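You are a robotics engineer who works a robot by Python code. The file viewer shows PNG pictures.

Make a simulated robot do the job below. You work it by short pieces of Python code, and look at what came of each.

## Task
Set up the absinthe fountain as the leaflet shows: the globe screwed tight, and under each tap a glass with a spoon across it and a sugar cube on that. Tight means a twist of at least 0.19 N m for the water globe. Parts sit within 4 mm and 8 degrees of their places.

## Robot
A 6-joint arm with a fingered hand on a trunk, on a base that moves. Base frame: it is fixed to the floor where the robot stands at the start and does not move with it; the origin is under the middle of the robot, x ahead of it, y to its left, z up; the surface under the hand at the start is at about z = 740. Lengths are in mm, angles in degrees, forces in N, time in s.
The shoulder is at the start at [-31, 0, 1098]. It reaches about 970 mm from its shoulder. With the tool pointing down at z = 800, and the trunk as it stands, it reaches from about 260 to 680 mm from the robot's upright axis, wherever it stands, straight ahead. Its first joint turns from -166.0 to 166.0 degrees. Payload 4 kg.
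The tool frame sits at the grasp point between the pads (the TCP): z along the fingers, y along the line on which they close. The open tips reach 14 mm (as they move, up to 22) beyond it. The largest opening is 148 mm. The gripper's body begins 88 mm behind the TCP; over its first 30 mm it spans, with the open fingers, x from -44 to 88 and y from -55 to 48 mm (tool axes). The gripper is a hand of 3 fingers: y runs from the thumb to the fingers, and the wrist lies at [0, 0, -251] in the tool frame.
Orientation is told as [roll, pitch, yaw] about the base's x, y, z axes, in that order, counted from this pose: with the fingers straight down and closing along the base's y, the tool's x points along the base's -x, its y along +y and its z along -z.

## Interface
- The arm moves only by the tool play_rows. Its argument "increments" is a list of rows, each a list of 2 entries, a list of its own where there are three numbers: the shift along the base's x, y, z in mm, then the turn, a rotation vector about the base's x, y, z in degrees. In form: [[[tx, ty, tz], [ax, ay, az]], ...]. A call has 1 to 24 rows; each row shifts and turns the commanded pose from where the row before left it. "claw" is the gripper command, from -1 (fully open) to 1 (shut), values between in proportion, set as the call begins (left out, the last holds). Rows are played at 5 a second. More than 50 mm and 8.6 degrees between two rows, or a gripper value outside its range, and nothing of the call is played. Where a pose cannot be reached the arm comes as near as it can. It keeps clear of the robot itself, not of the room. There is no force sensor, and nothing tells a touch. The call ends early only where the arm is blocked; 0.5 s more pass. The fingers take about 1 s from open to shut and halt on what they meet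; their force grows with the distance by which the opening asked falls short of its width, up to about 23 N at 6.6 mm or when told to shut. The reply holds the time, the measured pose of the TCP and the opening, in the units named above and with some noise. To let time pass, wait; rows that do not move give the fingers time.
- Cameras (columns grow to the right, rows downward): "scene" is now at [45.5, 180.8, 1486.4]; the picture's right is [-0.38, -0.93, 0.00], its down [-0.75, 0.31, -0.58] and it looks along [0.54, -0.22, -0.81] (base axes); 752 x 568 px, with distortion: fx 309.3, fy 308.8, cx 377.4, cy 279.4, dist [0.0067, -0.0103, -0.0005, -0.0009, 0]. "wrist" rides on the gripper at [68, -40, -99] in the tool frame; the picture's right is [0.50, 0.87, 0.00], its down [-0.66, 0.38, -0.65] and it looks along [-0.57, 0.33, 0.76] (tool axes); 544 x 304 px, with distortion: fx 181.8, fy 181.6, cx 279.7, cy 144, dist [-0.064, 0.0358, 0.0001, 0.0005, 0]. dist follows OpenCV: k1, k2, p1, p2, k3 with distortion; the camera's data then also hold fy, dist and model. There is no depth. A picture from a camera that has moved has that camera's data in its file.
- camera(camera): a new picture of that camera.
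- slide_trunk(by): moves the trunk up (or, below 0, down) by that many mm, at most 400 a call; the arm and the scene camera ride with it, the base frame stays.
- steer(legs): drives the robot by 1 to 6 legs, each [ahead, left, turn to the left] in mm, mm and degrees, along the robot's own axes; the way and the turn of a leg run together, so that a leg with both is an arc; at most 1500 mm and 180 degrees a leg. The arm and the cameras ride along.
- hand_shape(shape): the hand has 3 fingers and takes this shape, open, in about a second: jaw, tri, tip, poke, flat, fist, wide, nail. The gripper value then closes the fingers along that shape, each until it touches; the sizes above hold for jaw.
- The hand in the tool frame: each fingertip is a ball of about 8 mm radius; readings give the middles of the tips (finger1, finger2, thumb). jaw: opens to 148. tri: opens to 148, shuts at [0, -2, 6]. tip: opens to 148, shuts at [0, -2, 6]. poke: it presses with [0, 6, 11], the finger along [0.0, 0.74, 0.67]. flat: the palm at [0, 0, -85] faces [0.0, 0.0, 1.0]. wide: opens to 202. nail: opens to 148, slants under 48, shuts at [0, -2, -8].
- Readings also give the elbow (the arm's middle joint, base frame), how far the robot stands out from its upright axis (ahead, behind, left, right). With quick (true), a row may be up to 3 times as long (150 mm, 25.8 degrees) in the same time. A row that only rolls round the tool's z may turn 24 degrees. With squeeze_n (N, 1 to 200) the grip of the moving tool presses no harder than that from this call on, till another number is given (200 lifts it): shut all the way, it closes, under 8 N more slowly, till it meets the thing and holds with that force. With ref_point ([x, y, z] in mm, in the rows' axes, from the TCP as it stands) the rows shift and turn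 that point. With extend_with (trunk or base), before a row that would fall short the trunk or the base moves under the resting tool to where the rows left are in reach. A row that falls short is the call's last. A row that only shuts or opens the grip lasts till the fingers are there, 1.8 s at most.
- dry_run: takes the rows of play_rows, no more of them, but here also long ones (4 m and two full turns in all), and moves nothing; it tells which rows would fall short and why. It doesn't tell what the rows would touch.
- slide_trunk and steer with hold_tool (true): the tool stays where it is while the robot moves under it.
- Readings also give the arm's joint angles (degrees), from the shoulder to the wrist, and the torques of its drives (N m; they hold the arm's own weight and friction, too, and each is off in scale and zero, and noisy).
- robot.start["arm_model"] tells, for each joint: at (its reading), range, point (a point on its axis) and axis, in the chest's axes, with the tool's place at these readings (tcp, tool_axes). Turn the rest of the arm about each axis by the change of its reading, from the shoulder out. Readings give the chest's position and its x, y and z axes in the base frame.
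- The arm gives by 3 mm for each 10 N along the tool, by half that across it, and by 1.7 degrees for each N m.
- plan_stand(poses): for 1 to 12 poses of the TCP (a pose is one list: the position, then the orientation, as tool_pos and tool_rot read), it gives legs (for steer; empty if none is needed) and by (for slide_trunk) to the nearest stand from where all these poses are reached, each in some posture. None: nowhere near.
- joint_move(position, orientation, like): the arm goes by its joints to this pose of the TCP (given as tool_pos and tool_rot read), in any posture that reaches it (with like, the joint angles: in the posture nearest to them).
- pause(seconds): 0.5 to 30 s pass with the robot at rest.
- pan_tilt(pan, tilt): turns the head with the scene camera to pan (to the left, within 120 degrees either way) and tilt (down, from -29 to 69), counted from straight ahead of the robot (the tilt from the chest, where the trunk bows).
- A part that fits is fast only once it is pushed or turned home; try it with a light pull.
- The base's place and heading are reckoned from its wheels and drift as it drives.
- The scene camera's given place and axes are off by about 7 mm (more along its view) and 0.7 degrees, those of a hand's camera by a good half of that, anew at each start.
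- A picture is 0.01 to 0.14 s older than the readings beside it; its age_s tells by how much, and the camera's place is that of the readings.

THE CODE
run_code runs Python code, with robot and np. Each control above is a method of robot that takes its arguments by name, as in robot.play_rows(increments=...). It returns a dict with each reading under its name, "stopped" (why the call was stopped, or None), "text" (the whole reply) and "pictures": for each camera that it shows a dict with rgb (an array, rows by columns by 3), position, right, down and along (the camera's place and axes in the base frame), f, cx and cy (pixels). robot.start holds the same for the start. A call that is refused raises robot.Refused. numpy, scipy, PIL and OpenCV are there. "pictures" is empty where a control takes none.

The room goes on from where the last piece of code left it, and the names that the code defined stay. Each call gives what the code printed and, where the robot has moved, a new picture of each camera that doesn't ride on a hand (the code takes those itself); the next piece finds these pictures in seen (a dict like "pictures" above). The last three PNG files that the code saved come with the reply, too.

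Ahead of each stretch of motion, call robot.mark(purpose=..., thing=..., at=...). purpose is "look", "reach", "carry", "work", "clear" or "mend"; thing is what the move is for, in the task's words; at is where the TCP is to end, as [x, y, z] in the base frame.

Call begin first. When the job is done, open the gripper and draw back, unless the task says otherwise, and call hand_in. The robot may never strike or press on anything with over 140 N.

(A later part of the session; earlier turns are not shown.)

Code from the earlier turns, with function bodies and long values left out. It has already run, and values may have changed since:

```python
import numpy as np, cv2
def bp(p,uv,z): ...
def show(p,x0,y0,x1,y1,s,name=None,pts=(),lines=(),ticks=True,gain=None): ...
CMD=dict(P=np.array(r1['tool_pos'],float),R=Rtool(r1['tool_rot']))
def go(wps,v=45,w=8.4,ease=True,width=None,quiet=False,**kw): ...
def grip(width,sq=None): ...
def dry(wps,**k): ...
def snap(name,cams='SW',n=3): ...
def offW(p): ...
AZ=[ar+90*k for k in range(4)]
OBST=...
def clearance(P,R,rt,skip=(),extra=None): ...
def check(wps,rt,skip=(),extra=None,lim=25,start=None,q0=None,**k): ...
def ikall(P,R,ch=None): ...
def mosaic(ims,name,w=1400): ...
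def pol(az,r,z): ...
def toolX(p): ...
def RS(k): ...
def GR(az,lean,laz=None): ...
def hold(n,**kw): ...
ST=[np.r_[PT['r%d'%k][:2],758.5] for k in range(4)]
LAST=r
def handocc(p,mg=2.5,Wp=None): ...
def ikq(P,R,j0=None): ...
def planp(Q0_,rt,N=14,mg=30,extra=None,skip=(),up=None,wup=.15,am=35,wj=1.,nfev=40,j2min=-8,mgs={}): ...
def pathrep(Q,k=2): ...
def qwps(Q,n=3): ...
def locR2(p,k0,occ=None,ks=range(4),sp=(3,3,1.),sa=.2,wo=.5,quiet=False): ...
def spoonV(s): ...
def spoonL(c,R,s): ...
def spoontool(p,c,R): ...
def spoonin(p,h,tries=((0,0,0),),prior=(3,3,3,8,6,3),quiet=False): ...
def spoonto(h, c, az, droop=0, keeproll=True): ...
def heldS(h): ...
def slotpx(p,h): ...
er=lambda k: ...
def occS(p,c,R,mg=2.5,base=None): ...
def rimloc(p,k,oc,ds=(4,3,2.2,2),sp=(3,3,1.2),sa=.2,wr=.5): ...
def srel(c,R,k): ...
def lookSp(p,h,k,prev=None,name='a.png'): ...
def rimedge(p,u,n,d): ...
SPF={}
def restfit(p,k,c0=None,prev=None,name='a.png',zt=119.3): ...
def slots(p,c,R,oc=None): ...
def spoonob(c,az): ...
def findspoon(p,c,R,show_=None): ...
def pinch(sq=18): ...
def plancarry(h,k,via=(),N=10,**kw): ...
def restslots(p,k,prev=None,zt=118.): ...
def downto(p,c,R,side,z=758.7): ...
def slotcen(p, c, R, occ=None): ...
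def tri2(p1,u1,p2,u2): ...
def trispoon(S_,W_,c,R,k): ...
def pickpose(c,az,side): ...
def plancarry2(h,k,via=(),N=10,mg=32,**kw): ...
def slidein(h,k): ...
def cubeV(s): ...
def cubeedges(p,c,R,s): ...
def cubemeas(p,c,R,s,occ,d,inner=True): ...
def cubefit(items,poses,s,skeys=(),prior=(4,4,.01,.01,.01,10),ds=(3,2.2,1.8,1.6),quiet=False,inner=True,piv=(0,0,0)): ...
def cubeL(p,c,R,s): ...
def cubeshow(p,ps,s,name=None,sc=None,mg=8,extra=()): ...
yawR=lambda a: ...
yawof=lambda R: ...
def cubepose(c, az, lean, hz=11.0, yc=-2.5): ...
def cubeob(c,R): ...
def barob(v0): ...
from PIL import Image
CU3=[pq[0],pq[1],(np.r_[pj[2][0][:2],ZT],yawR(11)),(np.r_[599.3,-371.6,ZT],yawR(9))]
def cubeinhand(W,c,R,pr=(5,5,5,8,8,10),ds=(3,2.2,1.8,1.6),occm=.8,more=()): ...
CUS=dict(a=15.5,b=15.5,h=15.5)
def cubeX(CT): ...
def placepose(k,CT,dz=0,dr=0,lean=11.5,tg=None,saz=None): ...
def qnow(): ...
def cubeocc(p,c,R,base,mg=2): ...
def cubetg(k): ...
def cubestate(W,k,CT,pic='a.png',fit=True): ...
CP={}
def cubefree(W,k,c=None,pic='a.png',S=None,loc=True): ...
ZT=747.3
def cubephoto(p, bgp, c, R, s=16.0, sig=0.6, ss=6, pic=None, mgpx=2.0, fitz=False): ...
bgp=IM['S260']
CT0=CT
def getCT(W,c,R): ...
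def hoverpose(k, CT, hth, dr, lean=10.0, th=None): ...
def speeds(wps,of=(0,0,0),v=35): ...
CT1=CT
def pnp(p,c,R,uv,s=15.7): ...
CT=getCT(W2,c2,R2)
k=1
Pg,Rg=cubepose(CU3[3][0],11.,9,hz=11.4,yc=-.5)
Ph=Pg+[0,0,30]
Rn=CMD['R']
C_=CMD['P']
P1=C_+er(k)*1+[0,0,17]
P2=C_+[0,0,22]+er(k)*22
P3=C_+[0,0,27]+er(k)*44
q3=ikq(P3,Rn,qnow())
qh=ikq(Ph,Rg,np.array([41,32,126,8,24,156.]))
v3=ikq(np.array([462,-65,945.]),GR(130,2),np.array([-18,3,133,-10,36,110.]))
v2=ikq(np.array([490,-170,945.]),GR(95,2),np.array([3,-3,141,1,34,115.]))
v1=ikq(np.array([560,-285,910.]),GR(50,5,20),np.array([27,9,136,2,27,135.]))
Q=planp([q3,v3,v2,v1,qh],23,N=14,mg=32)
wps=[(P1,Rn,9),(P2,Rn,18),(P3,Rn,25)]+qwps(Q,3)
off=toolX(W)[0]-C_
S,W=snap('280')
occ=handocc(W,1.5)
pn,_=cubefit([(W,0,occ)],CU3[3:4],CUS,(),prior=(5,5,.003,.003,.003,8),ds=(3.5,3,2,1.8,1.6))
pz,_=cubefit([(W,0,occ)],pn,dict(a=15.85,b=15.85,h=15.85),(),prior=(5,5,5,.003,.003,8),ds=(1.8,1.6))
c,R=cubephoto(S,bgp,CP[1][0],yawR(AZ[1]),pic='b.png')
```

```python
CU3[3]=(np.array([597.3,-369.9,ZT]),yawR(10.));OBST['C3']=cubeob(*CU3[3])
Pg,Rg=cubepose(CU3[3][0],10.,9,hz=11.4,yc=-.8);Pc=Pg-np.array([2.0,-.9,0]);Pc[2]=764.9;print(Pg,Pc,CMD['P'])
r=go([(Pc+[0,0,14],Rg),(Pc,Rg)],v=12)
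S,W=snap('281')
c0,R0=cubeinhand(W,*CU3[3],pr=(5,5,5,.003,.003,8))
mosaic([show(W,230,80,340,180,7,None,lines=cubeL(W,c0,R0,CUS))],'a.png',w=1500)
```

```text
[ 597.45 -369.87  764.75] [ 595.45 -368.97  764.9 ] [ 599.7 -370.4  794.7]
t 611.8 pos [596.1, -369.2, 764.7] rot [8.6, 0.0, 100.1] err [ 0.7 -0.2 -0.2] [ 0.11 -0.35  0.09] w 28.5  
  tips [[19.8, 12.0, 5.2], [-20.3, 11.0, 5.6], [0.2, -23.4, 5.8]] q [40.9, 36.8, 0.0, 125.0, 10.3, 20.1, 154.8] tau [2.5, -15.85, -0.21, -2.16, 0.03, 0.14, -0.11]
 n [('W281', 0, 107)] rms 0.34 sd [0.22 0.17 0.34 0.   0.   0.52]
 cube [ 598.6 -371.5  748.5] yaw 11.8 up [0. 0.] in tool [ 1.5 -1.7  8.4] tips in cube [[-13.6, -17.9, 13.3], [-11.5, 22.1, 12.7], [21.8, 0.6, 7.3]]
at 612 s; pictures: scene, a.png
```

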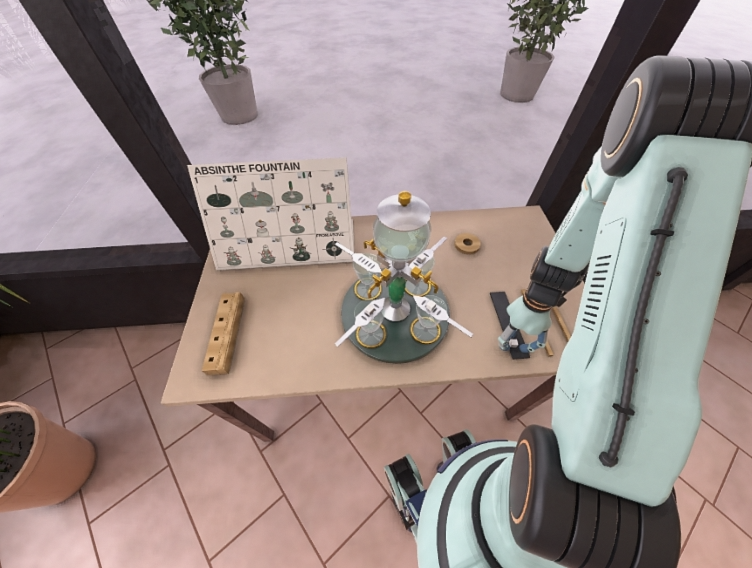

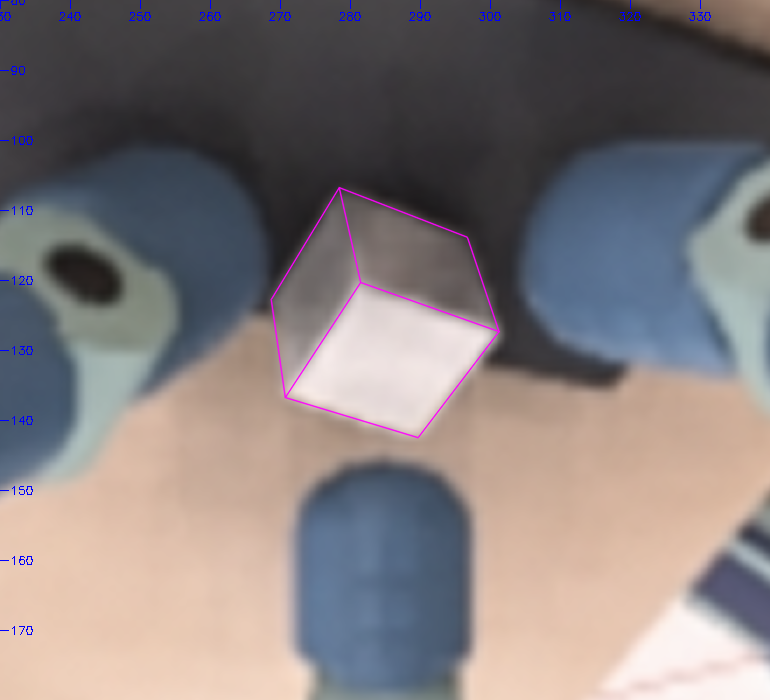

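```python
tq,Rq_=toolX(W);CTa=(Rq_.T@(c0-tq),Rq_.T@R0)
r=go([(CMD['P']+[0,-.4,-1.0],CMD['R'])],v=4)
r=grip(0,3)
r=hold(1)
OBST.pop('C3',None)
robot.mark(purpose='carry',thing='sugar cube',at=(cubetg(0)+[2,2,18]).round(0).tolist())
assert 14<r['width']<22
r=go([(CMD['P']+[0,0,25],CMD['R'])],v=12)
S,W=snap('282',n=5);tp,Rt=toolX(W);CT2=CT
for ini in (CT0,CT1,CT2,CTa):
    c0,R0=cubeinhand(W,tp+Rt@ini[0],Rt@ini[1],occm=.4)
mosaic([show(W,255,100,315,155,11,None,lines=cubeL(W,c0,R0,CUS)),show(W,255,100,315,155,11,None)],'a.png',w=1500)
```

```text
t 612.5 pos [598.2, -370.3, 763.4] rot [8.5, 0.0, 100.1] err [ 2.8 -0.9 -0.5] [ 0.13 -0.45  0.09] w 30.5  
  tips [[19.8, 12.0, 5.2], [-20.3, 11.0, 5.6], [0.3, -21.4, 5.1]] q [41.0, 37.0, 0.0, 125.0, 10.6, 19.8, 154.4] tau [2.24, -14.9, -0.44, -2.36, -0.14, 0.18, 0.02]
t 613.6 pos [596.4, -370.2, 764.1] rot [8.6, 0.0, 100.1] err [ 1.  -0.8  0.2] [ 0.11 -0.35  0.09] w 15.8  
  tips [[14.7, 7.7, 6.1], [-14.1, 8.3, 5.9], [0.1, -16.0, 6.3]] q [41.0, 37.0, 0.0, 125.1, 10.5, 19.8, 154.5] tau [1.87, -15.18, -0.1, -2.24, -0.12, 0.38, -0.04]
t 613.8 pos [596.4, -370.2, 764.1] rot [8.6, 0.0, 100.1] err [ 1.  -0.8  0.2] [ 0.11 -0.35  0.09] w 16.2  
  tips [[14.7, 7.7, 6.1], [-14.1, 8.3, 5.9], [0.1, -16.0, 6.3]] q [41.0, 37.0, 0.0, 125.0, 10.4, 19.8, 154.5] tau [1.99, -15.01, -0.35, -2.43, -0.11, 0.33, 0.0]
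t 615.1 pos [597.1, -371.8, 787.9] rot [9.1, 0.0, 100.1] err [ 1.7 -2.4 -1. ] [0.03 0.15 0.09] w 16.2  
  tips [[14.7, 7.7, 6.1], [-14.1, 8.3, 5.9], [0.1, -16.0, 6.3]] q [41.3, 33.3, 0.0, 125.5, 8.5, 23.4, 156.3] tau [1.96, -16.18, -0.63, -2.9, -0.14, 0.25, 0.01]
 n [('W282', 0, 58)] rms 0.73 sd [0.52 0.4  0.81 0.57 1.16 1.13]
 cube [ 593.9 -368.8  768.7] yaw 110.0 up [7.1 3.8] in tool [-3.3  1.7 12.1] tips in cube [[-17.0, 8.9, 13.4], [11.4, 4.6, 14.8], [-6.6, -16.9, 13.2]]
 n [('W282', 0, 56)] rms 0.71 sd [0.58 0.47 0.94 0.57 1.35 1.17]
 cube [ 593.9 -369.3  769.6] yaw 113.1 up [10.   4.7] in tool [-2.8  1.5 11.3] tips in cube [[-15.9, 10.1, 12.1], [12.3, 4.3, 13.7], [-6.9, -16.2, 13.3]]
 n [('W282', 0, 63)] rms 0.60 sd [0.47 0.32 0.66 0.49 0.78 0.75]
 cube [ 598.4 -369.8  772.4] yaw 102.8 up [0.9 1. ] in tool [-1.3 -1.   7.9] tips in cube [[-15.6, 9.1, 10.8], [13.2, 8.3, 11.4], [-2.1, -15.0, 7.5]]
 n [('W282', 0, 36)] rms 0.88 sd [0.76 0.62 1.25 1.   1.68 1.65]
 cube [ 592.5 -368.3  768. ] yaw 24.7 up [14.1 -2.5] in tool [-3.  2. 13.] tips in cube [[-10.3, -15.0, 16.0], [-3.8, 12.9, 13.6], [16.2, -6.7, 16.4]]
at 615 s; pictures: scene, a.png
```

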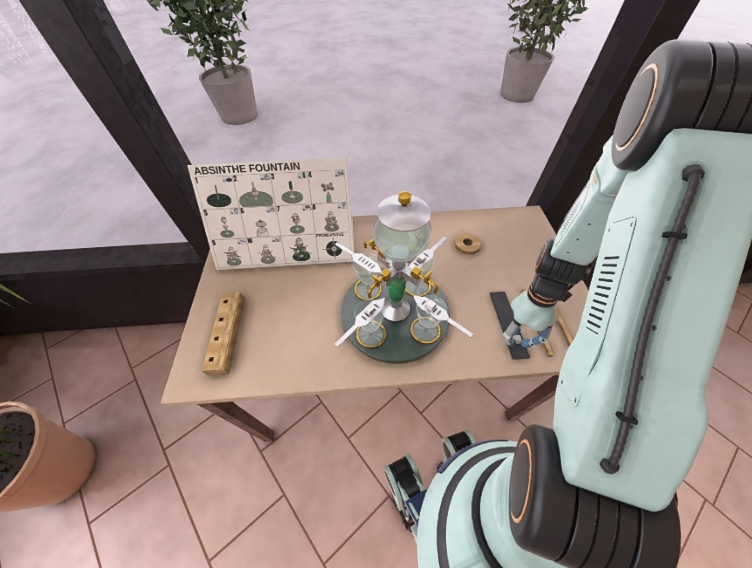

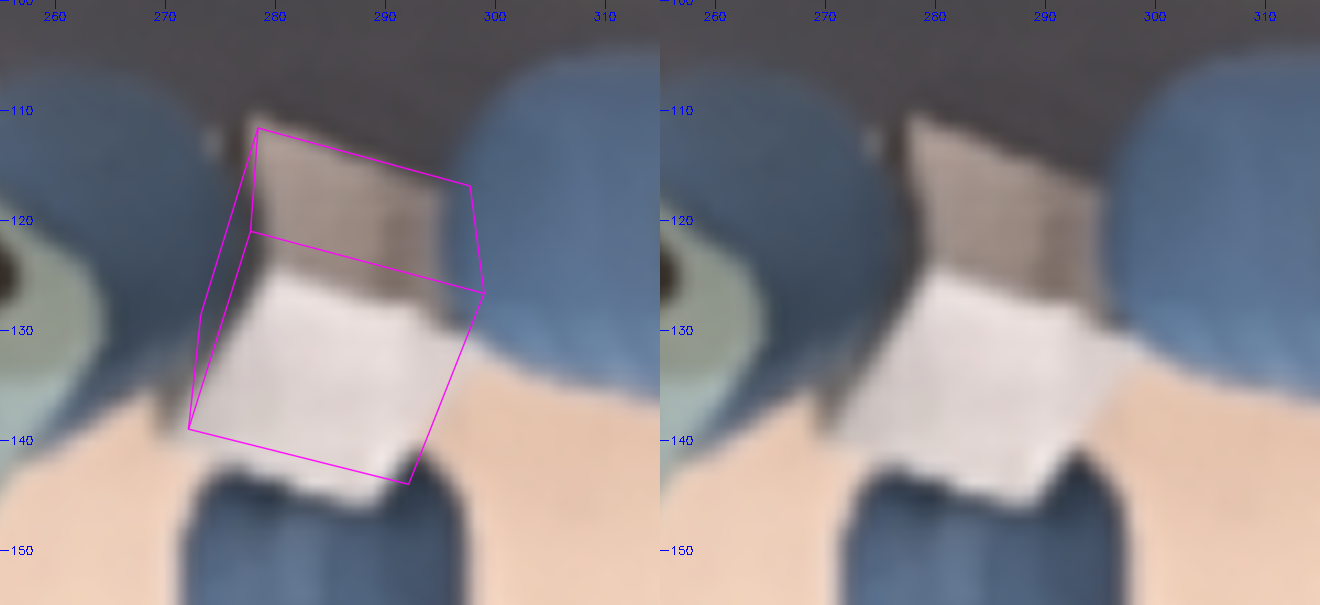

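```python
c0,R0=cubeinhand(W,tp+Rt@CT2[0],Rt@CT2[1],occm=.4)
c1,R1=pnp(W,c0,R0,[(277.8,110.3),(279.7,124.2),(299.5,131),(288.7,146),(269.7,140)])
CT=getCT(W,c0,R0)
k=0;LN=9.5
def pose0(hth,dr,laz=58):
    R=GR(AZ[0]-2.2,LN,laz);P=cubetg(0)+er(0)*dr-R@CT[0];th=np.array(LAST['fingertips'][2])
    return P+[0,0,cubetg(0)[2]+hth+8-(P+R@th)[2]],R
Pp,Rp=pose0(9,.7);Pa,Ra=pose0(23,40);Pf,Rf=pose0(1.8,.7)
print(ikall(Pf,Rf),ikall(Pa,Ra),{n:(round(float(d),1),str(l)) for n,(d,l) in clearance(Pf,Rf,16,(),None).items() if d<40},'yaw err',((yawof(Rf@CT[1])-AZ[0]+45)%90)-45)
q0=ikq(CMD['P'],CMD['R'],qnow());qa=ikq(Pa,Ra,ikall(Pa,Ra))
vs=[]
for P,az in ((pol(292,290,860),17),(pol(315,235,935),27),(pol(345,195,950),38),(pol(25,185,950),50)):
    R=GR(az,3,az);vs.append(ikq(P,R,ikall(P,R)));print(P.round(),vs[-1].round())
Q=planp([q0]+vs+[qa],16,N=16,mg=32,extra=cubeX(CT));pathrep(Q,1)
wps=qwps(Q,3)+[(Pp+er(k)*12+[0,0,3],Rp),(Pp,Rp)]
check(wps,16,extra=cubeX(CT),lim=34,v=35);dry(wps,v=35)
```

```text
n [('W282', 0, 63)] rms 0.60 sd [0.47 0.32 0.66 0.49 0.78 0.75]
 cube [ 598.4 -369.8  772.4] yaw 102.8 up [0.9 1. ] in tool [-1.3 -1.   7.9] tips in cube [[-15.6, 9.1, 10.8], [13.2, 8.3, 11.4], [-2.1, -15.0, 7.5]]
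[0, 4, 7, 6, 5] res [-0.1  0.1 -0.1 -0.1  0.3  0.1  0.  -0.1 -0.2  0. ] yaw 103.1 up [2.5 1.6] in tool [-1.8 -0.5  9. ]
depth shift -1.7 centre in tool [-0.4 -1.5  6.6]
[ -6.  37.  83.  -4.  60. 162.] [ -7.  41.  72.  -4.  68. 163.] {'globe': (24.1, 'palm'), 'cross': (27.0, 'f1mid'), 'T0': (6.0, 'palm'), 'G0': (6.1, 'f3tip'), 'S0': (1.8, 'f3tip')} yaw err 0.4930748369006892
[ 730. -329.  860.] [ 37.  31. 106.   7.  39. 157.]
[ 788. -226.  935.] [ 26.  31.  89.   4.  55. 161.]
[ 810. -111.  950.] [ 15.  37.  74.   2.  64. 162.]
[789.  18. 950.] [  3.  43.  60.  -0.  70. 163.]
[ 595. -369.  789.] [10.  9. 10.] [ 41.  33. 126.   9.  23. 156.]
[ 625. -351.  803.] [13.  9.  8.] [ 39.  32. 121.   8.  28. 157.]
[ 654. -332.  819.] [15.  8.  6.] [ 37.  32. 117.   8.  33. 157.]
[ 681. -310.  835.] [18.  8.  4.] [ 34.  32. 112.   8.  38. 157.]
[ 706. -288.  853.] [20.  7.  3.] [ 32.  31. 107.   7.  42. 158.]
[ 728. -263.  871.] [23.  7.  3.] [ 30.  32. 102.   7.  46. 158.]
[ 748. -237.  889.] [26.  6.  3.] [ 27.  32.  97.   6.  50. 159.]
[ 764. -208.  906.] [29.  6.  4.] [ 24.  32.  92.   5.  54. 159.]
[ 778. -178.  920.] [31.  5.  5.] [ 22.  33.  87.   5.  57. 160.]
[ 787. -145.  931.] [34.  4.  5.] [ 19.  34.  82.   4.  59. 161.]
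[ 792. -108.  938.] [37.  4.  5.] [ 15.  35.  78.   4.  61. 161.]
[791. -71. 941.] [40.  3.  4.] [ 12.  37.  75.   3.  63. 162.]
[786. -33. 943.] [43.  3.  6.] [  8.  38.  71.   2.  64. 163.]
[777.   2. 943.] [46.  2. 12.] [  5.  40.  69.   2.  65. 164.]
[763.  33. 941.] [50.  2. 26.] [  1.  41.  67.   1.  66. 164.]
[743.  57. 936.] [53.  3. 43.] [ -2.  41.  67.  -1.  66. 165.]
[717.  70. 928.] [57.  5. 54.] [ -5.  41.  68.  -2.  67. 164.]
[684.  65. 917.] [62. 10. 58.] [ -7.  41.  72.  -4.  68. 163.]
rows 20 ikerr 0.0 armclear 31 qmin [ -7.  31.  67.  -4.  25. 156.] qmax [ 40.  41. 125.   9.  68. 165.] maxstep 3.3
   {'globe': (22.3, 'palm', [667.0, 30.0, 903.0]), 'cross': (26.2, 'f1mid', [667.0, 30.0, 903.0]), 'T0': (13.1, 'palm', [667.0, 30.0, 903.0]), 'T3': (30.3, 'f2mid', [789.0, -134.0, 933.0]), 'G0': (10.9, 'held', [667.0, 30.0, 903.0]), 'S3': (32.0, 'f3tip', [777.0, -179.0, 920.0]), 'S0': (6.6, 'held', [667.0, 30.0, 903.0])}
every row is in reach
fingertips at the last pose, as now bent (base frame): [[676.0, 15.0, 897.0], [652.0, 28.0, 898.0], [675.0, 42.0, 894.0]]
at 615 s; pictures: scene
```

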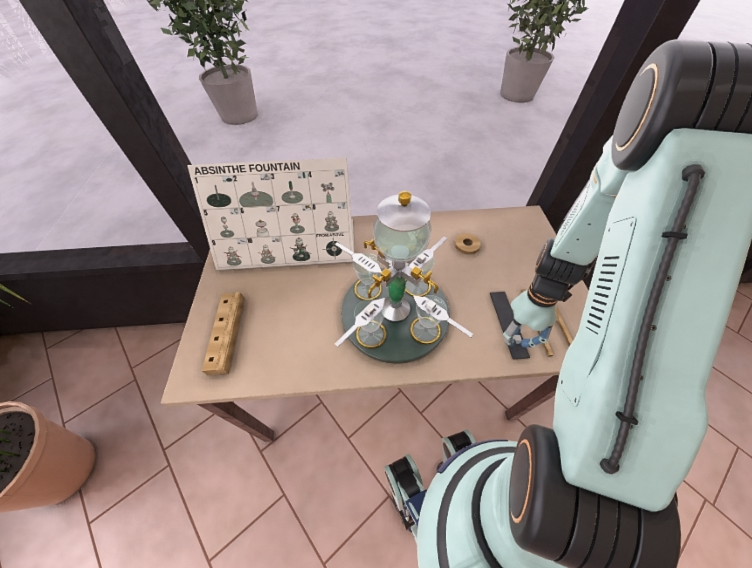

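```python
Q[1:-1,5]=np.minimum(Q[1:-1,5],162.)
wps=qwps(Q,3)+[(Pp+er(k)*12+[0,0,3],Rp),(Pp,Rp)]
check(wps,16,extra=cubeX(CT),lim=30,v=36)
r=go(speeds(wps,(1.3,-1.5,-1),v=36),v=36)
S,W=snap('283',n=5);tp,Rt=toolX(W)
c0,R0=cubeinhand(W,tp+Rt@CT[0],Rt@CT[1],ds=(2.2,1.8,1.6),occm=.4)
d=cubestate(W,0,CT)
```

```text
rows 20 ikerr 0.0 armclear 31 qmin [ -7.  31.  66.  -4.  25. 156.] qmax [ 40.  41. 125.   9.  68. 163.] maxstep 3.3
   {'globe': (22.3, 'palm', [667.0, 30.0, 903.0]), 'cross': (26.2, 'f1mid', [667.0, 30.0, 903.0]), 'T0': (13.2, 'palm', [667.0, 30.0, 903.0]), 'G0': (10.9, 'held', [667.0, 30.0, 903.0]), 'S0': (6.6, 'held', [667.0, 30.0, 903.0])}
t 620.2 pos [668.0, 32.2, 901.8] rot [9.3, -0.5, 151.5] err [ 2.4  0.8 -1.8] [ 0.11 -0.16  0.03] w 16.8  
  tips [[14.7, 7.7, 6.1], [-14.0, 7.9, 5.3], [0.0, -16.1, 5.8]] q [-5.4, 36.7, 0.0, 82.7, -4.1, 60.8, 162.0] tau [-0.04, -20.81, -0.03, -5.73, -0.08, 0.25, -0.02]
 n [('W283', 0, 62)] rms 0.38 sd [0.42 0.12 0.53 0.99 0.71 0.97]
 cube [668.1  31.  886.9] yaw 154.4 up [1.4 4.9] in tool [-0.5 -1.9  6.5] tips in cube [[-14.7, 10.2, 8.7], [13.9, 9.0, 10.3], [-1.2, -14.2, 7.6]]
locR2 W283 [(0, 52), (2, 38), (3, 31)] [ 0.32 -2.24 -0.26] [ 0.08 -0.12 -0.  ] rms 0.26
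spoon rel glass: radial 1.3 tang -1.6 z 4.2 | az err 2.0 droop -1.4 roll 5.6 | xy [2.  0.4]
off [ 3.2 -2.7 -2.4] cube-target [ 2.3 -0.5  9.8] lowest corner 9.6 yaw err 0.3 tips over spoon [11.6, 12.6, 8.2] spoon-target [2.1 0.3 1.3]
at 620 s; pictures: scene, a.png
```

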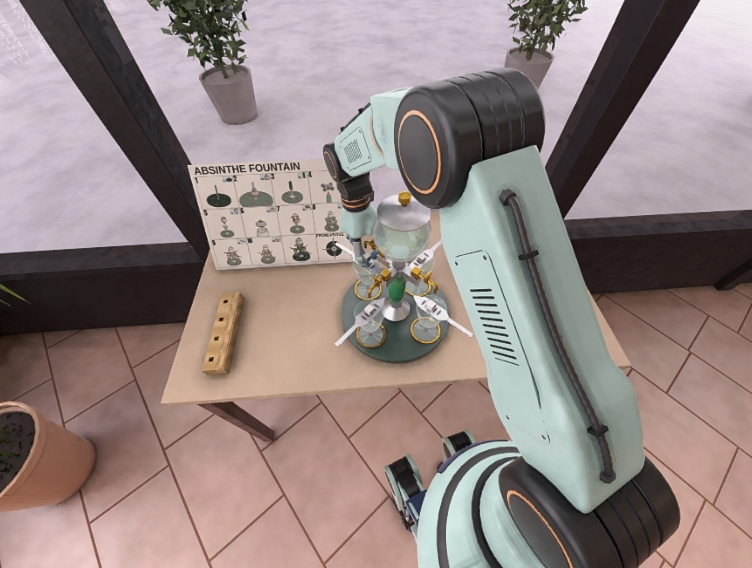

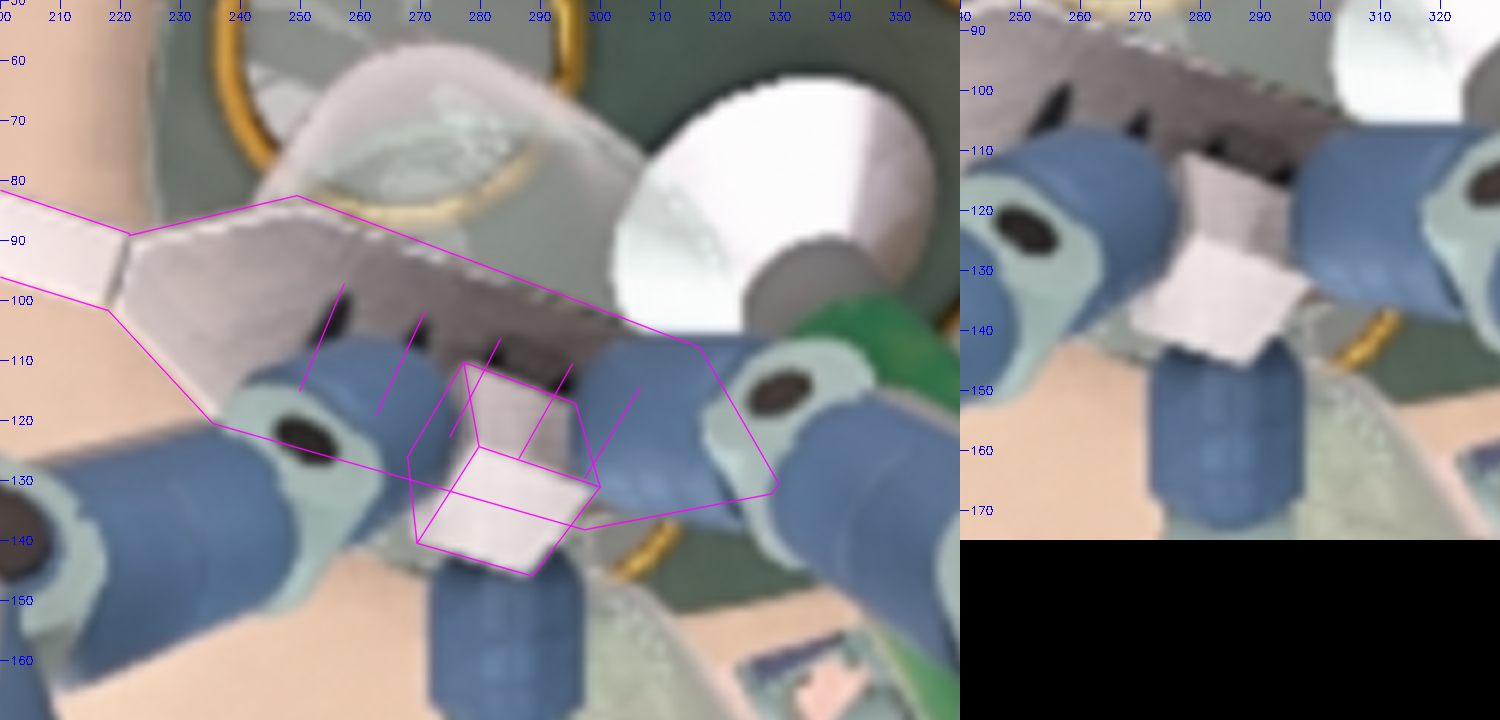

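```python
r=go([(CMD['P']+[-1.5,1.2,-6.3],CMD['R'])],v=4)
S,W=snap('284',n=5);d=cubestate(W,0,CT)
tp,Rt=toolX(W);c0,R0=cubeinhand(W,tp+Rt@CT[0],Rt@CT[1],ds=(2.2,1.8,1.6),occm=.4)
```

```text
t 620.9 pos [665.0, 33.2, 894.1] rot [9.4, -0.6, 151.5] err [ 0.9  0.6 -3.2] [ 0.07 -0.02  0.03] w 16.8  
  tips [[14.7, 7.7, 6.1], [-14.0, 7.9, 5.3], [0.0, -16.1, 5.8]] q [-5.6, 37.3, 0.0, 82.8, -4.1, 60.2, 162.3] tau [-0.05, -20.89, -0.5, -6.03, -0.02, 0.09, -0.05]
locR2 W284 [(0, 50), (2, 37), (3, 33)] [ 0.65 -2.84  0.55] [ 0.05 -0.1  -0.03] rms 0.28
spoon rel glass: radial 1.6 tang 1.9 z -0.7 | az err 0.5 droop 0.4 roll 5.7 | xy [-1.   2.3]
off [ 3.1 -2.5 -1.2] cube-target [0.7 0.9 4.8] lowest corner 4.6 yaw err 0.3 tips over spoon [6.5, 7.6, 3.1] spoon-target [-0.9  2.2 -3.6]
 n [('W284', 0, 60)] rms 0.41 sd [0.41 0.13 0.51 0.97 0.71 1.02]
 cube [667.   30.7 881.5] yaw 153.4 up [1.3 3.6] in tool [-0.5 -2.   6.4] tips in cube [[-14.9, 10.2, 9.0], [13.8, 9.3, 10.3], [-1.0, -14.0, 7.2]]
at 621 s; pictures: scene, a.png
```

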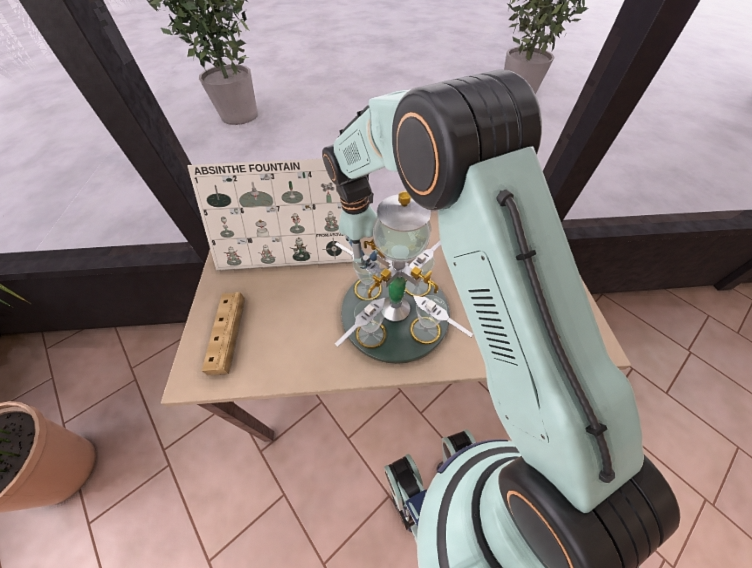

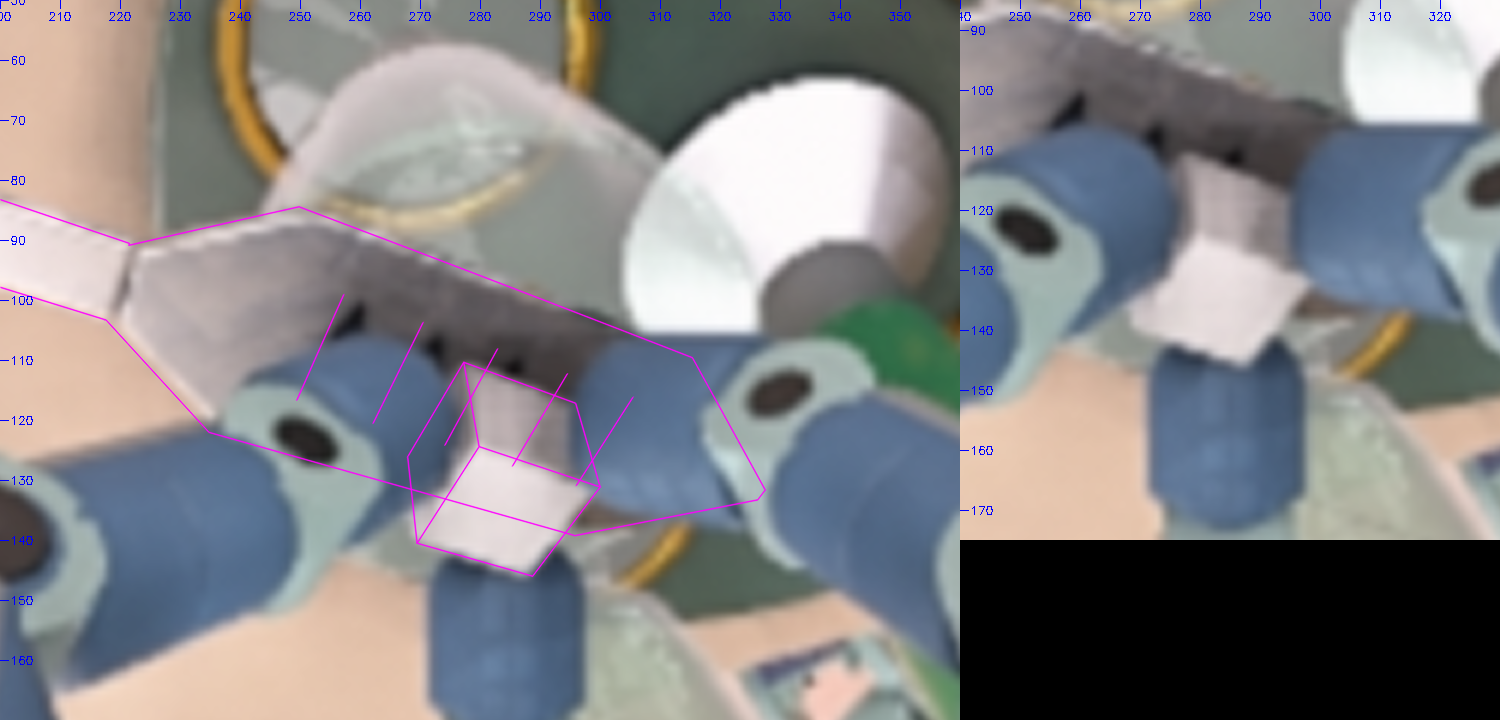

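```python
robot.mark(purpose='clear',thing='sugar cube',at=(CMD['P']+er(0)*44+[0,0,28]).round(0).tolist())
r=grip(26,200)
S,W=snap('285',n=5)
CP[0]=cubefree(W,0)
```

```text
t 622.0 pos [665.2, 33.2, 894.5] rot [9.4, -0.6, 151.5] err [ 1.1  0.6 -2.8] [ 0.07 -0.02  0.03] w 26.1  
  tips [[18.6, 10.0, 6.6], [-18.0, 9.4, 5.9], [-0.8, -21.3, 5.0]] q [-5.6, 37.3, 0.0, 82.8, -4.1, 60.2, 162.3] tau [0.39, -20.66, -0.22, -6.58, -0.05, 0.22, -0.06]
locR2 W285 [(0, 52), (2, 36), (3, 30)] [ 0.54 -2.59 -0.44] [ 0.06 -0.08 -0.03] rms 0.26
 n [('W285', 0, 99)] rms 0.72 sd [0.06 0.05 0.   0.   0.   0.46]
spoon rel glass: radial 1.8 tang 2.5 z -1.3 | az err 0.3 droop 0.6 roll 6.3 | xy [-1.4  2.7]
off [ 3.1 -2.2 -1.8] cube-target [-0.8  0.5 -0. ] cube-ring [-0.2  0.6] yaw err 1.7 tips over spoon [5.7, 6.6, 2.4] tips in cube [[-11.3, -19.3, 13.7], [-8.0, 17.2, 14.6], [21.1, -2.1, 10.4]]
at 622 s; pictures: scene, a.png
```

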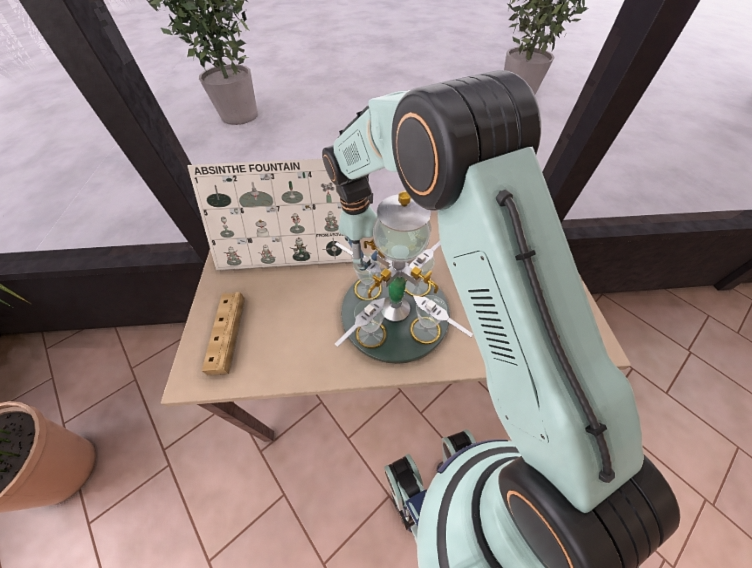

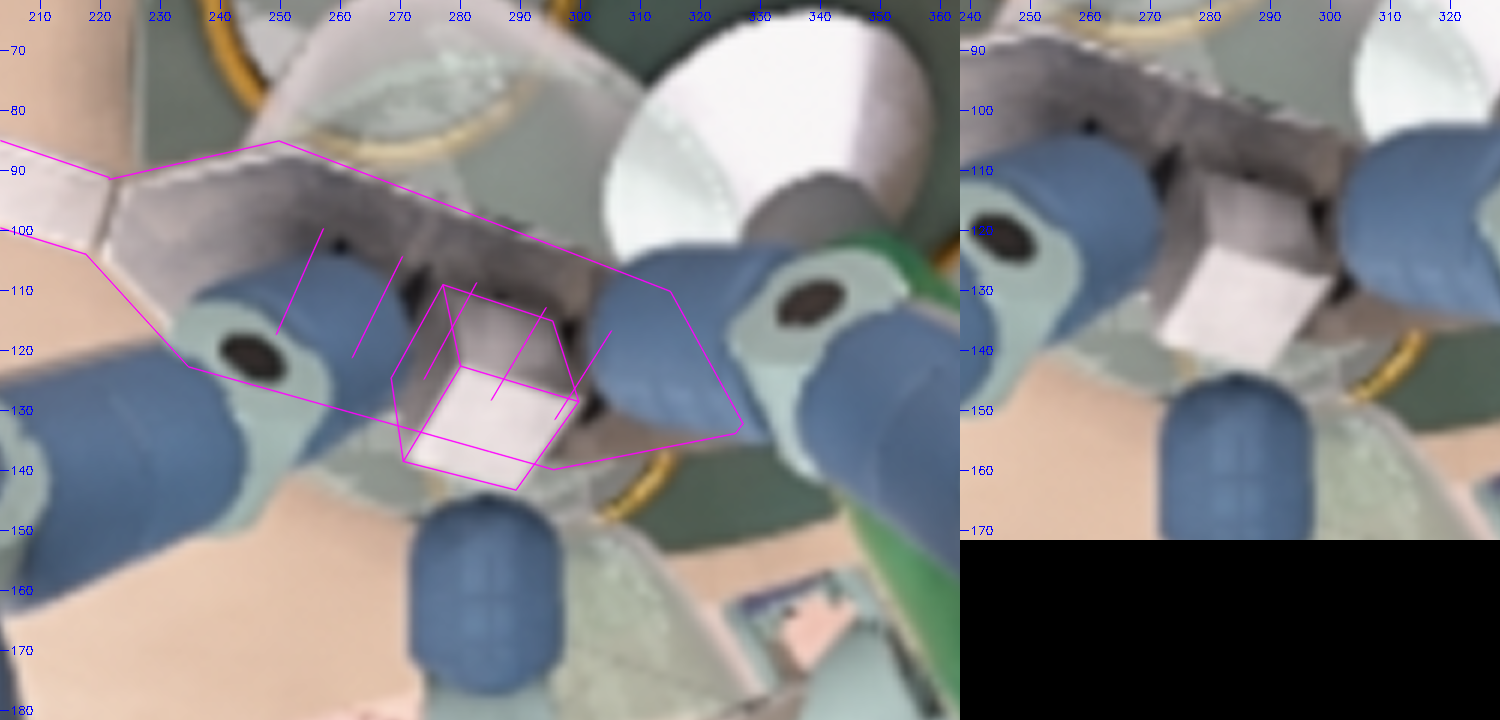

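```python
OBST['P0']=cubeob(*CP[0]);k=0
Rn=CMD['R'];C_=CMD['P']
P1=C_+er(k)*1+[0,0,17];P2=C_+[0,0,22]+er(k)*22;P3=C_+[0,0,27]+er(k)*44
q3=ikq(P3,Rn,qnow());print(q3.round(0))
vs=[]
for P,az in ((pol(30,200,975),55),(pol(350,225,1000),45),(pol(315,290,1000),35)):
    R=GR(az,0,az);vs.append(ikq(P,R,ikall(P,R)));print(P.round(),vs[-1].round())
Q=planp([q3]+vs,38,N=10,mg=45,am=45);Q[1:-1,5]=np.minimum(Q[1:-1,5],162.);pathrep(Q,1)
wps=[(P1,Rn,9),(P2,Rn,18),(P3,Rn,25)]+qwps(Q,3)
off=toolX(W)[0]-C_
check([(P+off,R) for P,R,_ in wps[:3]],21,lim=20,start=(CMD['P']+off,CMD['R']))
check([w[:2] for w in wps[3:]],21,lim=40,start=(P3,CMD['R']))
check([w[:2] for w in wps[15:]],60,lim=60,start=wps[14][:2]);check([w[:2] for w in wps[-3:]],82,lim=90,start=wps[-4][:2]);dry(wps,v=40)
```

```text
[ -8.  41.  70.  -4.  69. 163.]
[795.  40. 975.] [  2.  43.  57.   0.  71. 158.]
[ 843.  -99. 1000.] [ 16.  38.  63.   3.  71. 154.]
[ 827. -265. 1000.] [ 32.  30.  80.   5.  63. 147.]
[684.  72. 924.] [62. 10. 58.] [ -8.  41.  70.  -4.  69. 163.]
[703.  83. 938.] [60.  5. 46.] [ -6.  40.  68.  -1.  67. 162.]
[723.  82. 950.] [58.  2.  8.] [ -4.  40.  67.   1.  66. 162.]
[743.  66. 960.] [ 54.   2. 317.] [ -1.  39.  67.   2.  65. 162.]
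[760.  40. 967.] [ 50.   3. 301.] [  2.  38.  68.   4.  65. 162.]
[775.   6. 973.] [ 46.   3. 299.] [  6.  36.  70.   4.  65. 162.]
[789. -33. 978.] [ 44.   3. 301.] [  9.  35.  71.   5.  65. 161.]
[800. -76. 983.] [ 42.   3. 305.] [ 14.  34.  73.   5.  65. 158.]
[ 810. -122.  987.] [ 40.   3. 309.] [ 18.  33.  75.   6.  65. 156.]
[ 817. -169.  991.] [ 38.   2. 313.] [ 22.  32.  77.   6.  65. 153.]
[ 823. -217.  996.] [ 37.   1. 317.] [ 27.  31.  78.   5.  64. 150.]
[ 827. -265. 1000.] [ 35.   1. 205.] [ 32.  30.  80.   5.  63. 147.]
rows 2 ikerr 0.0 armclear 34 qmin [ -7.  36.  70.  -4.  61. 162.] qmax [ -6.  41.  83.  -4.  69. 163.] maxstep 3.0
   {'T0': (13.5, 'f2dist', [674.0, 43.0, 916.0]), 'G0': (15.6, 'f3tip', [668.0, 31.0, 906.0]), 'S0': (11.3, 'f3tip', [668.0, 31.0, 906.0]), 'P0': (5.1, 'f2tip', [668.0, 31.0, 906.0])}
rows 11 ikerr 0.0 armclear 62 qmin [ -7.  30.  67.  -3.  63. 147.] qmax [ 32.  41.  80.   6.  68. 163.] maxstep 1.2
   {'T0': (33.3, 'f2dist', [692.0, 78.0, 930.0]), 'S0': (36.5, 'f3tip', [692.0, 78.0, 930.0])}
rows 9 ikerr 0.0 armclear 74 qmin [  3.  30.  69.   4.  63. 147.] qmax [ 32.  37.  80.   6.  65. 162.] maxstep 1.1
   {'globe': (49.1, 'f2prox', [793.0, -47.0, 980.0]), 'T0': (34.9, 'f2tip', [765.0, 29.0, 970.0]), 'T3': (39.2, 'f2tip', [809.0, -115.0, 987.0])}
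rows 2 ikerr 0.0 armclear 189 qmin [ 28.  30.  78.   5.  63. 147.] qmax [ 32.  30.  80.   5.  64. 149.] maxstep 1.0
   {}
every row is in reach
fingertips at the last pose, as now bent (base frame): [[830.0, -287.0, 993.0], [809.0, -257.0, 993.0], [845.0, -254.0, 995.0]]
at 622 s; pictures: scene
```

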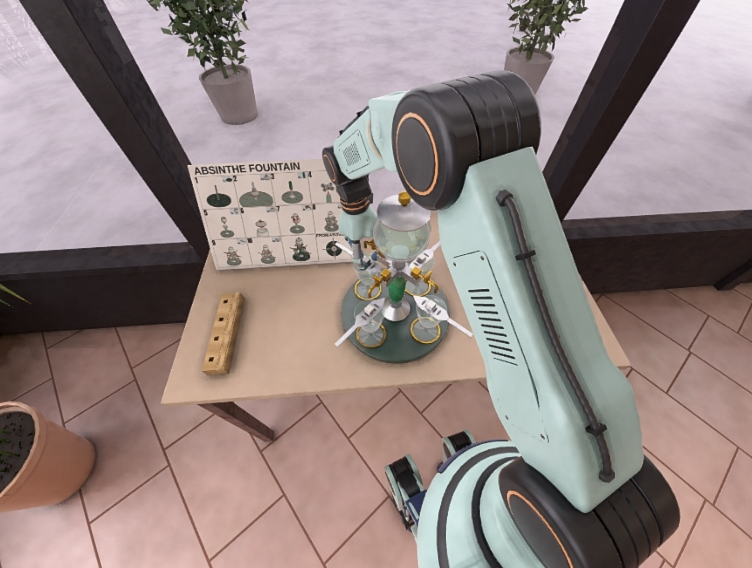

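```python
r=go(wps[:3],v=25,ease=False)
S,W=snap('286',n=5)
locR2(S,0,None,sp=(2,2,1),sa=.15,wo=1)
c,R=cubephoto(S,bgp,CP[0][0],yawR(AZ[0]),pic='b.png');print('cube st0 by scene',(c-ST[0]).round(1),round(((yawof(R)-AZ[0]+45)%90)-45,1))
show(S,325,225,470,355,8,'a.png',lines=[l for k in range(4) for l in cubeL(S,*CP[k],CUS)])
for rt in (38,48): check([w[:2] for w in wps[3:]],rt,lim=40)
```

```text
t 623.9 pos [686.2, 71.9, 923.6] rot [9.4, -0.6, 151.5] err [ 2.6 -0.2 -0.7] [ 0.07 -0.02  0.03] w 25.9  
  tips [[19.2, 9.7, 5.8], [-18.9, 9.9, 6.1], [-0.2, -20.8, 5.2]] q [-7.2, 41.3, 0.0, 69.5, -3.8, 69.5, 163.2] tau [0.28, -21.5, -0.59, -6.78, -0.11, 0.18, -0.06]
locR2 S286 [(0, 46), (1, 55), (2, 66), (3, 37)] [ 0.39 -0.6  -0.1 ] [-0.08  0.06  0.04] rms 0.22
cube st0 by scene [ -1.    0.7 119.8] 4.8
rows 11 ikerr 0.0 armclear 62 qmin [ -7.  30.  67.  -3.  63. 147.] qmax [ 32.  41.  80.   6.  68. 163.] maxstep 1.2
   {'T0': (34.8, 'f2tip', [692.0, 78.0, 930.0]), 'S0': (34.4, 'f3tip', [692.0, 78.0, 930.0])}
rows 11 ikerr 0.0 armclear 62 qmin [ -7.  30.  67.  -3.  63. 147.] qmax [ 32.  41.  80.   6.  68. 163.] maxstep 1.2
   {'T0': (37.5, 'f2tip', [692.0, 78.0, 930.0]), 'S0': (33.1, 'f3tip', [692.0, 78.0, 930.0])}
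at 624 s; pictures: scene, b.png, a.png
```

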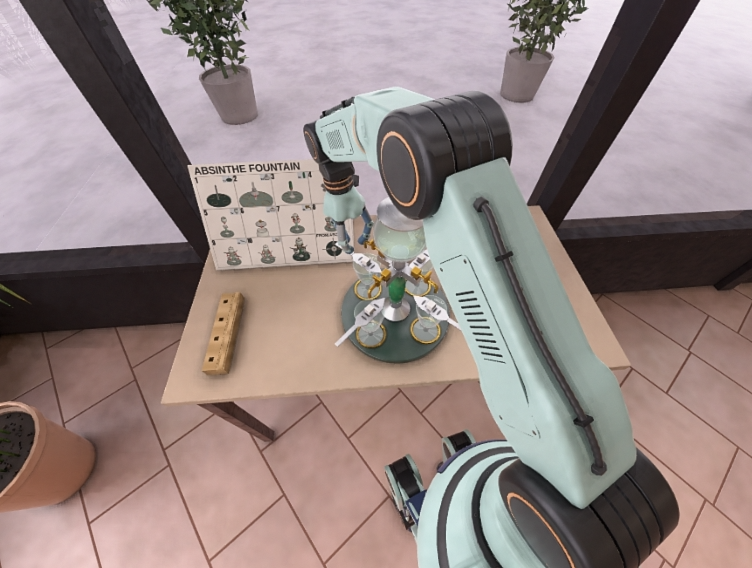

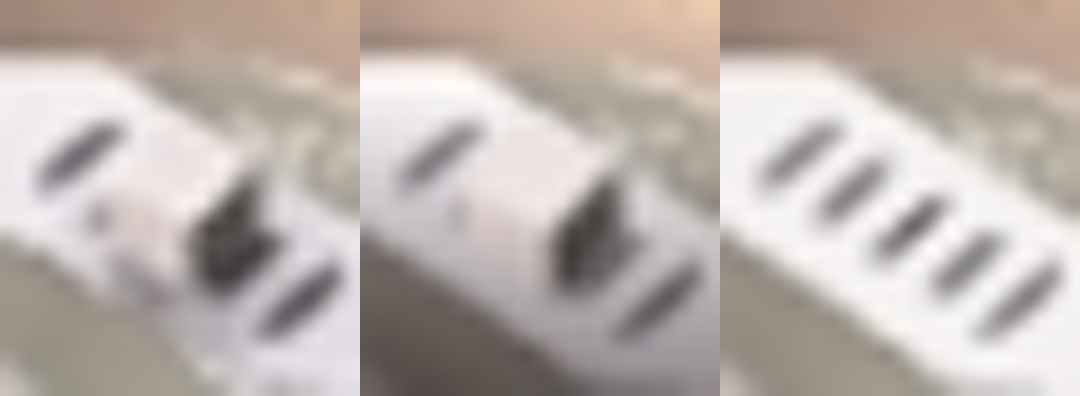

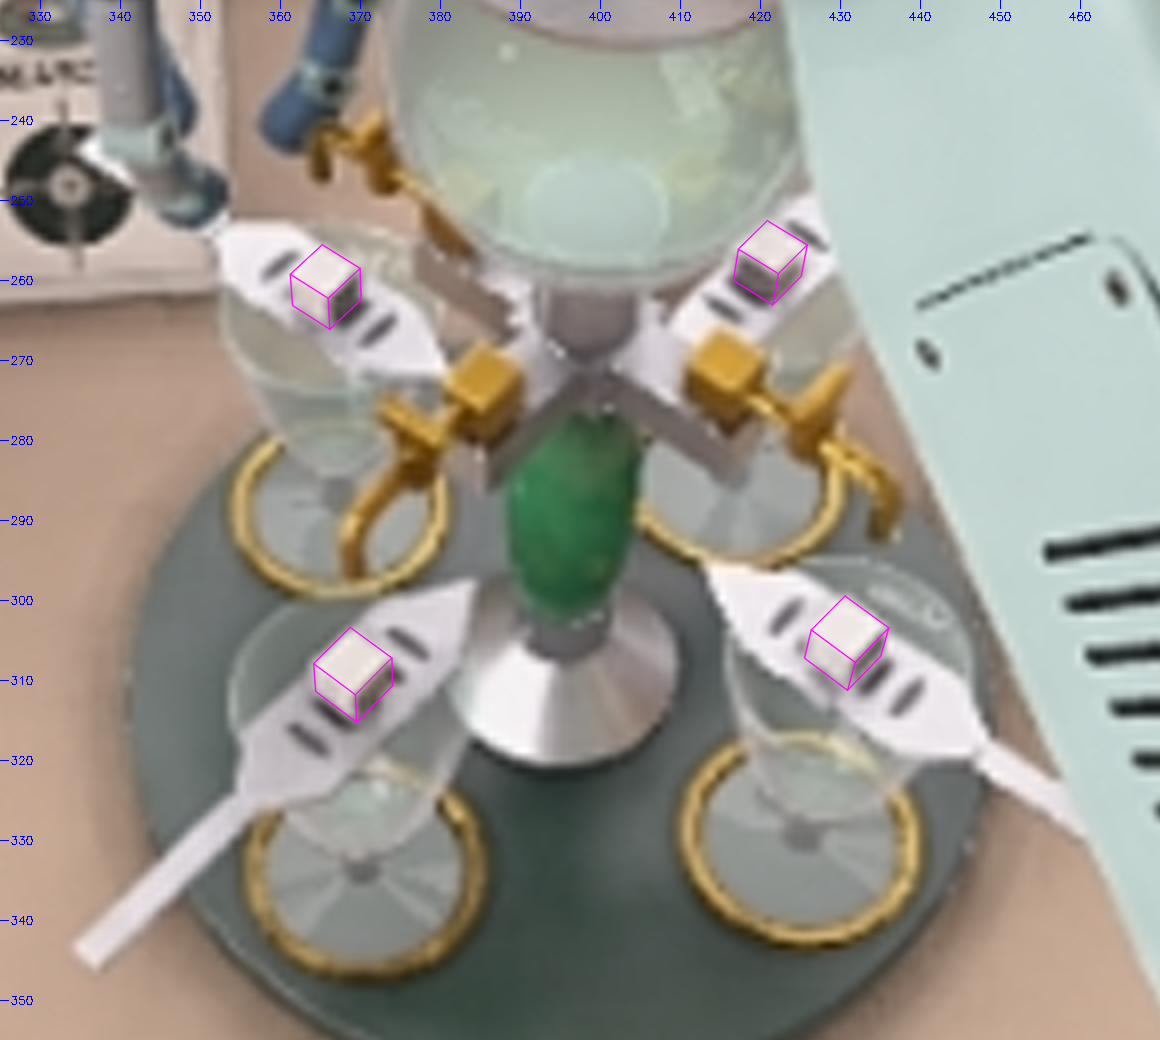

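```python
robot.mark(purpose='clear',thing='absinthe fountain',at=wps[-1][0].round(0).tolist())
r=go(wps[3:],v=38,width=80)
S,W=snap('287',n=8)
locR2(S,0,None,sp=(2,2,1),sa=.15,wo=1)
show(S,320,180,485,370,6,'a.png',ticks=False)
Image.fromarray(W['rgb'].astype(np.uint8)).resize((1632,912),Image.LANCZOS).save('w.png')
for k in range(4):
    c,R=cubephoto(S,bgp,CP[k][0],yawR(AZ[k]))
    uS,dS=slotcen(bgp,np.r_[SPF[k][0][:2],876.7],SPF[k][1]);Xs=bp(bgp,uS,876.7)
    print(k,'cube-ring',(c-ST[k])[:2].round(1),'%.1f'%np.linalg.norm((c-ST[k])[:2]),'yaw',round(((yawof(R)-AZ[k]+45)%90)-45,1),'spoon-ring',(Xs-ST[k])[:2].round(1),'cube-spoon %.1f'%np.linalg.norm((c-Xs)[:2]),'| wrist est',(CP[k][0]-ST[k])[:2].round(1))
D_=np.abs(S['rgb'].astype(float)-bgp['rgb'].astype(float)*S['rgb'].mean()/bgp['rgb'].mean()).mean(2)
Image.fromarray(np.clip(D_[180:370,320:485]*4,0,255).astype(np.uint8)).resize((990,1140),Image.BICUBIC).save('d.png')
```

```text
t 626.9 pos [826.4, -266.7, 999.2] rot [-0.2, -0.1, 125.1] err [-0.2 -1.4 -0.8] [ 0.2  -0.14  0.13] w 79.2  
  tips [[40.2, 23.5, 6.0], [-41.1, 23.9, 5.8], [-0.4, -48.4, 5.8]] q [32.0, 29.9, 0.0, 79.3, 5.4, 63.2, 146.7] tau [1.57, -19.29, -0.72, -6.2, -0.08, -0.08, 0.0]
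locR2 S287 [(0, 46), (1, 60), (2, 65), (3, 38)] [ 0.52 -0.69 -0.1 ] [-0.09  0.07  0.03] rms 0.23
0 cube-ring [-1.7  0.8] 1.8 yaw 4.0 spoon-ring [1.8 0.3] cube-spoon 3.5 | wrist est [-0.2  0.6]
1 cube-ring [-0.6  0.3] 0.7 yaw -0.7 spoon-ring [-1.1 -0.9] cube-spoon 1.4 | wrist est [-0.5  0.6]
2 cube-ring [-1.5  2. ] 2.5 yaw -2.9 spoon-ring [-1.6  0.6] cube-spoon 1.4 | wrist est [-1.9  1.6]
3 cube-ring [-2.6  0.9] 2.8 yaw 1.0 spoon-ring [0.5 1.8] cube-spoon 3.3 | wrist est [-1.8  0.6]
at 627 s; pictures: scene, a.png, w.png, d.png
```

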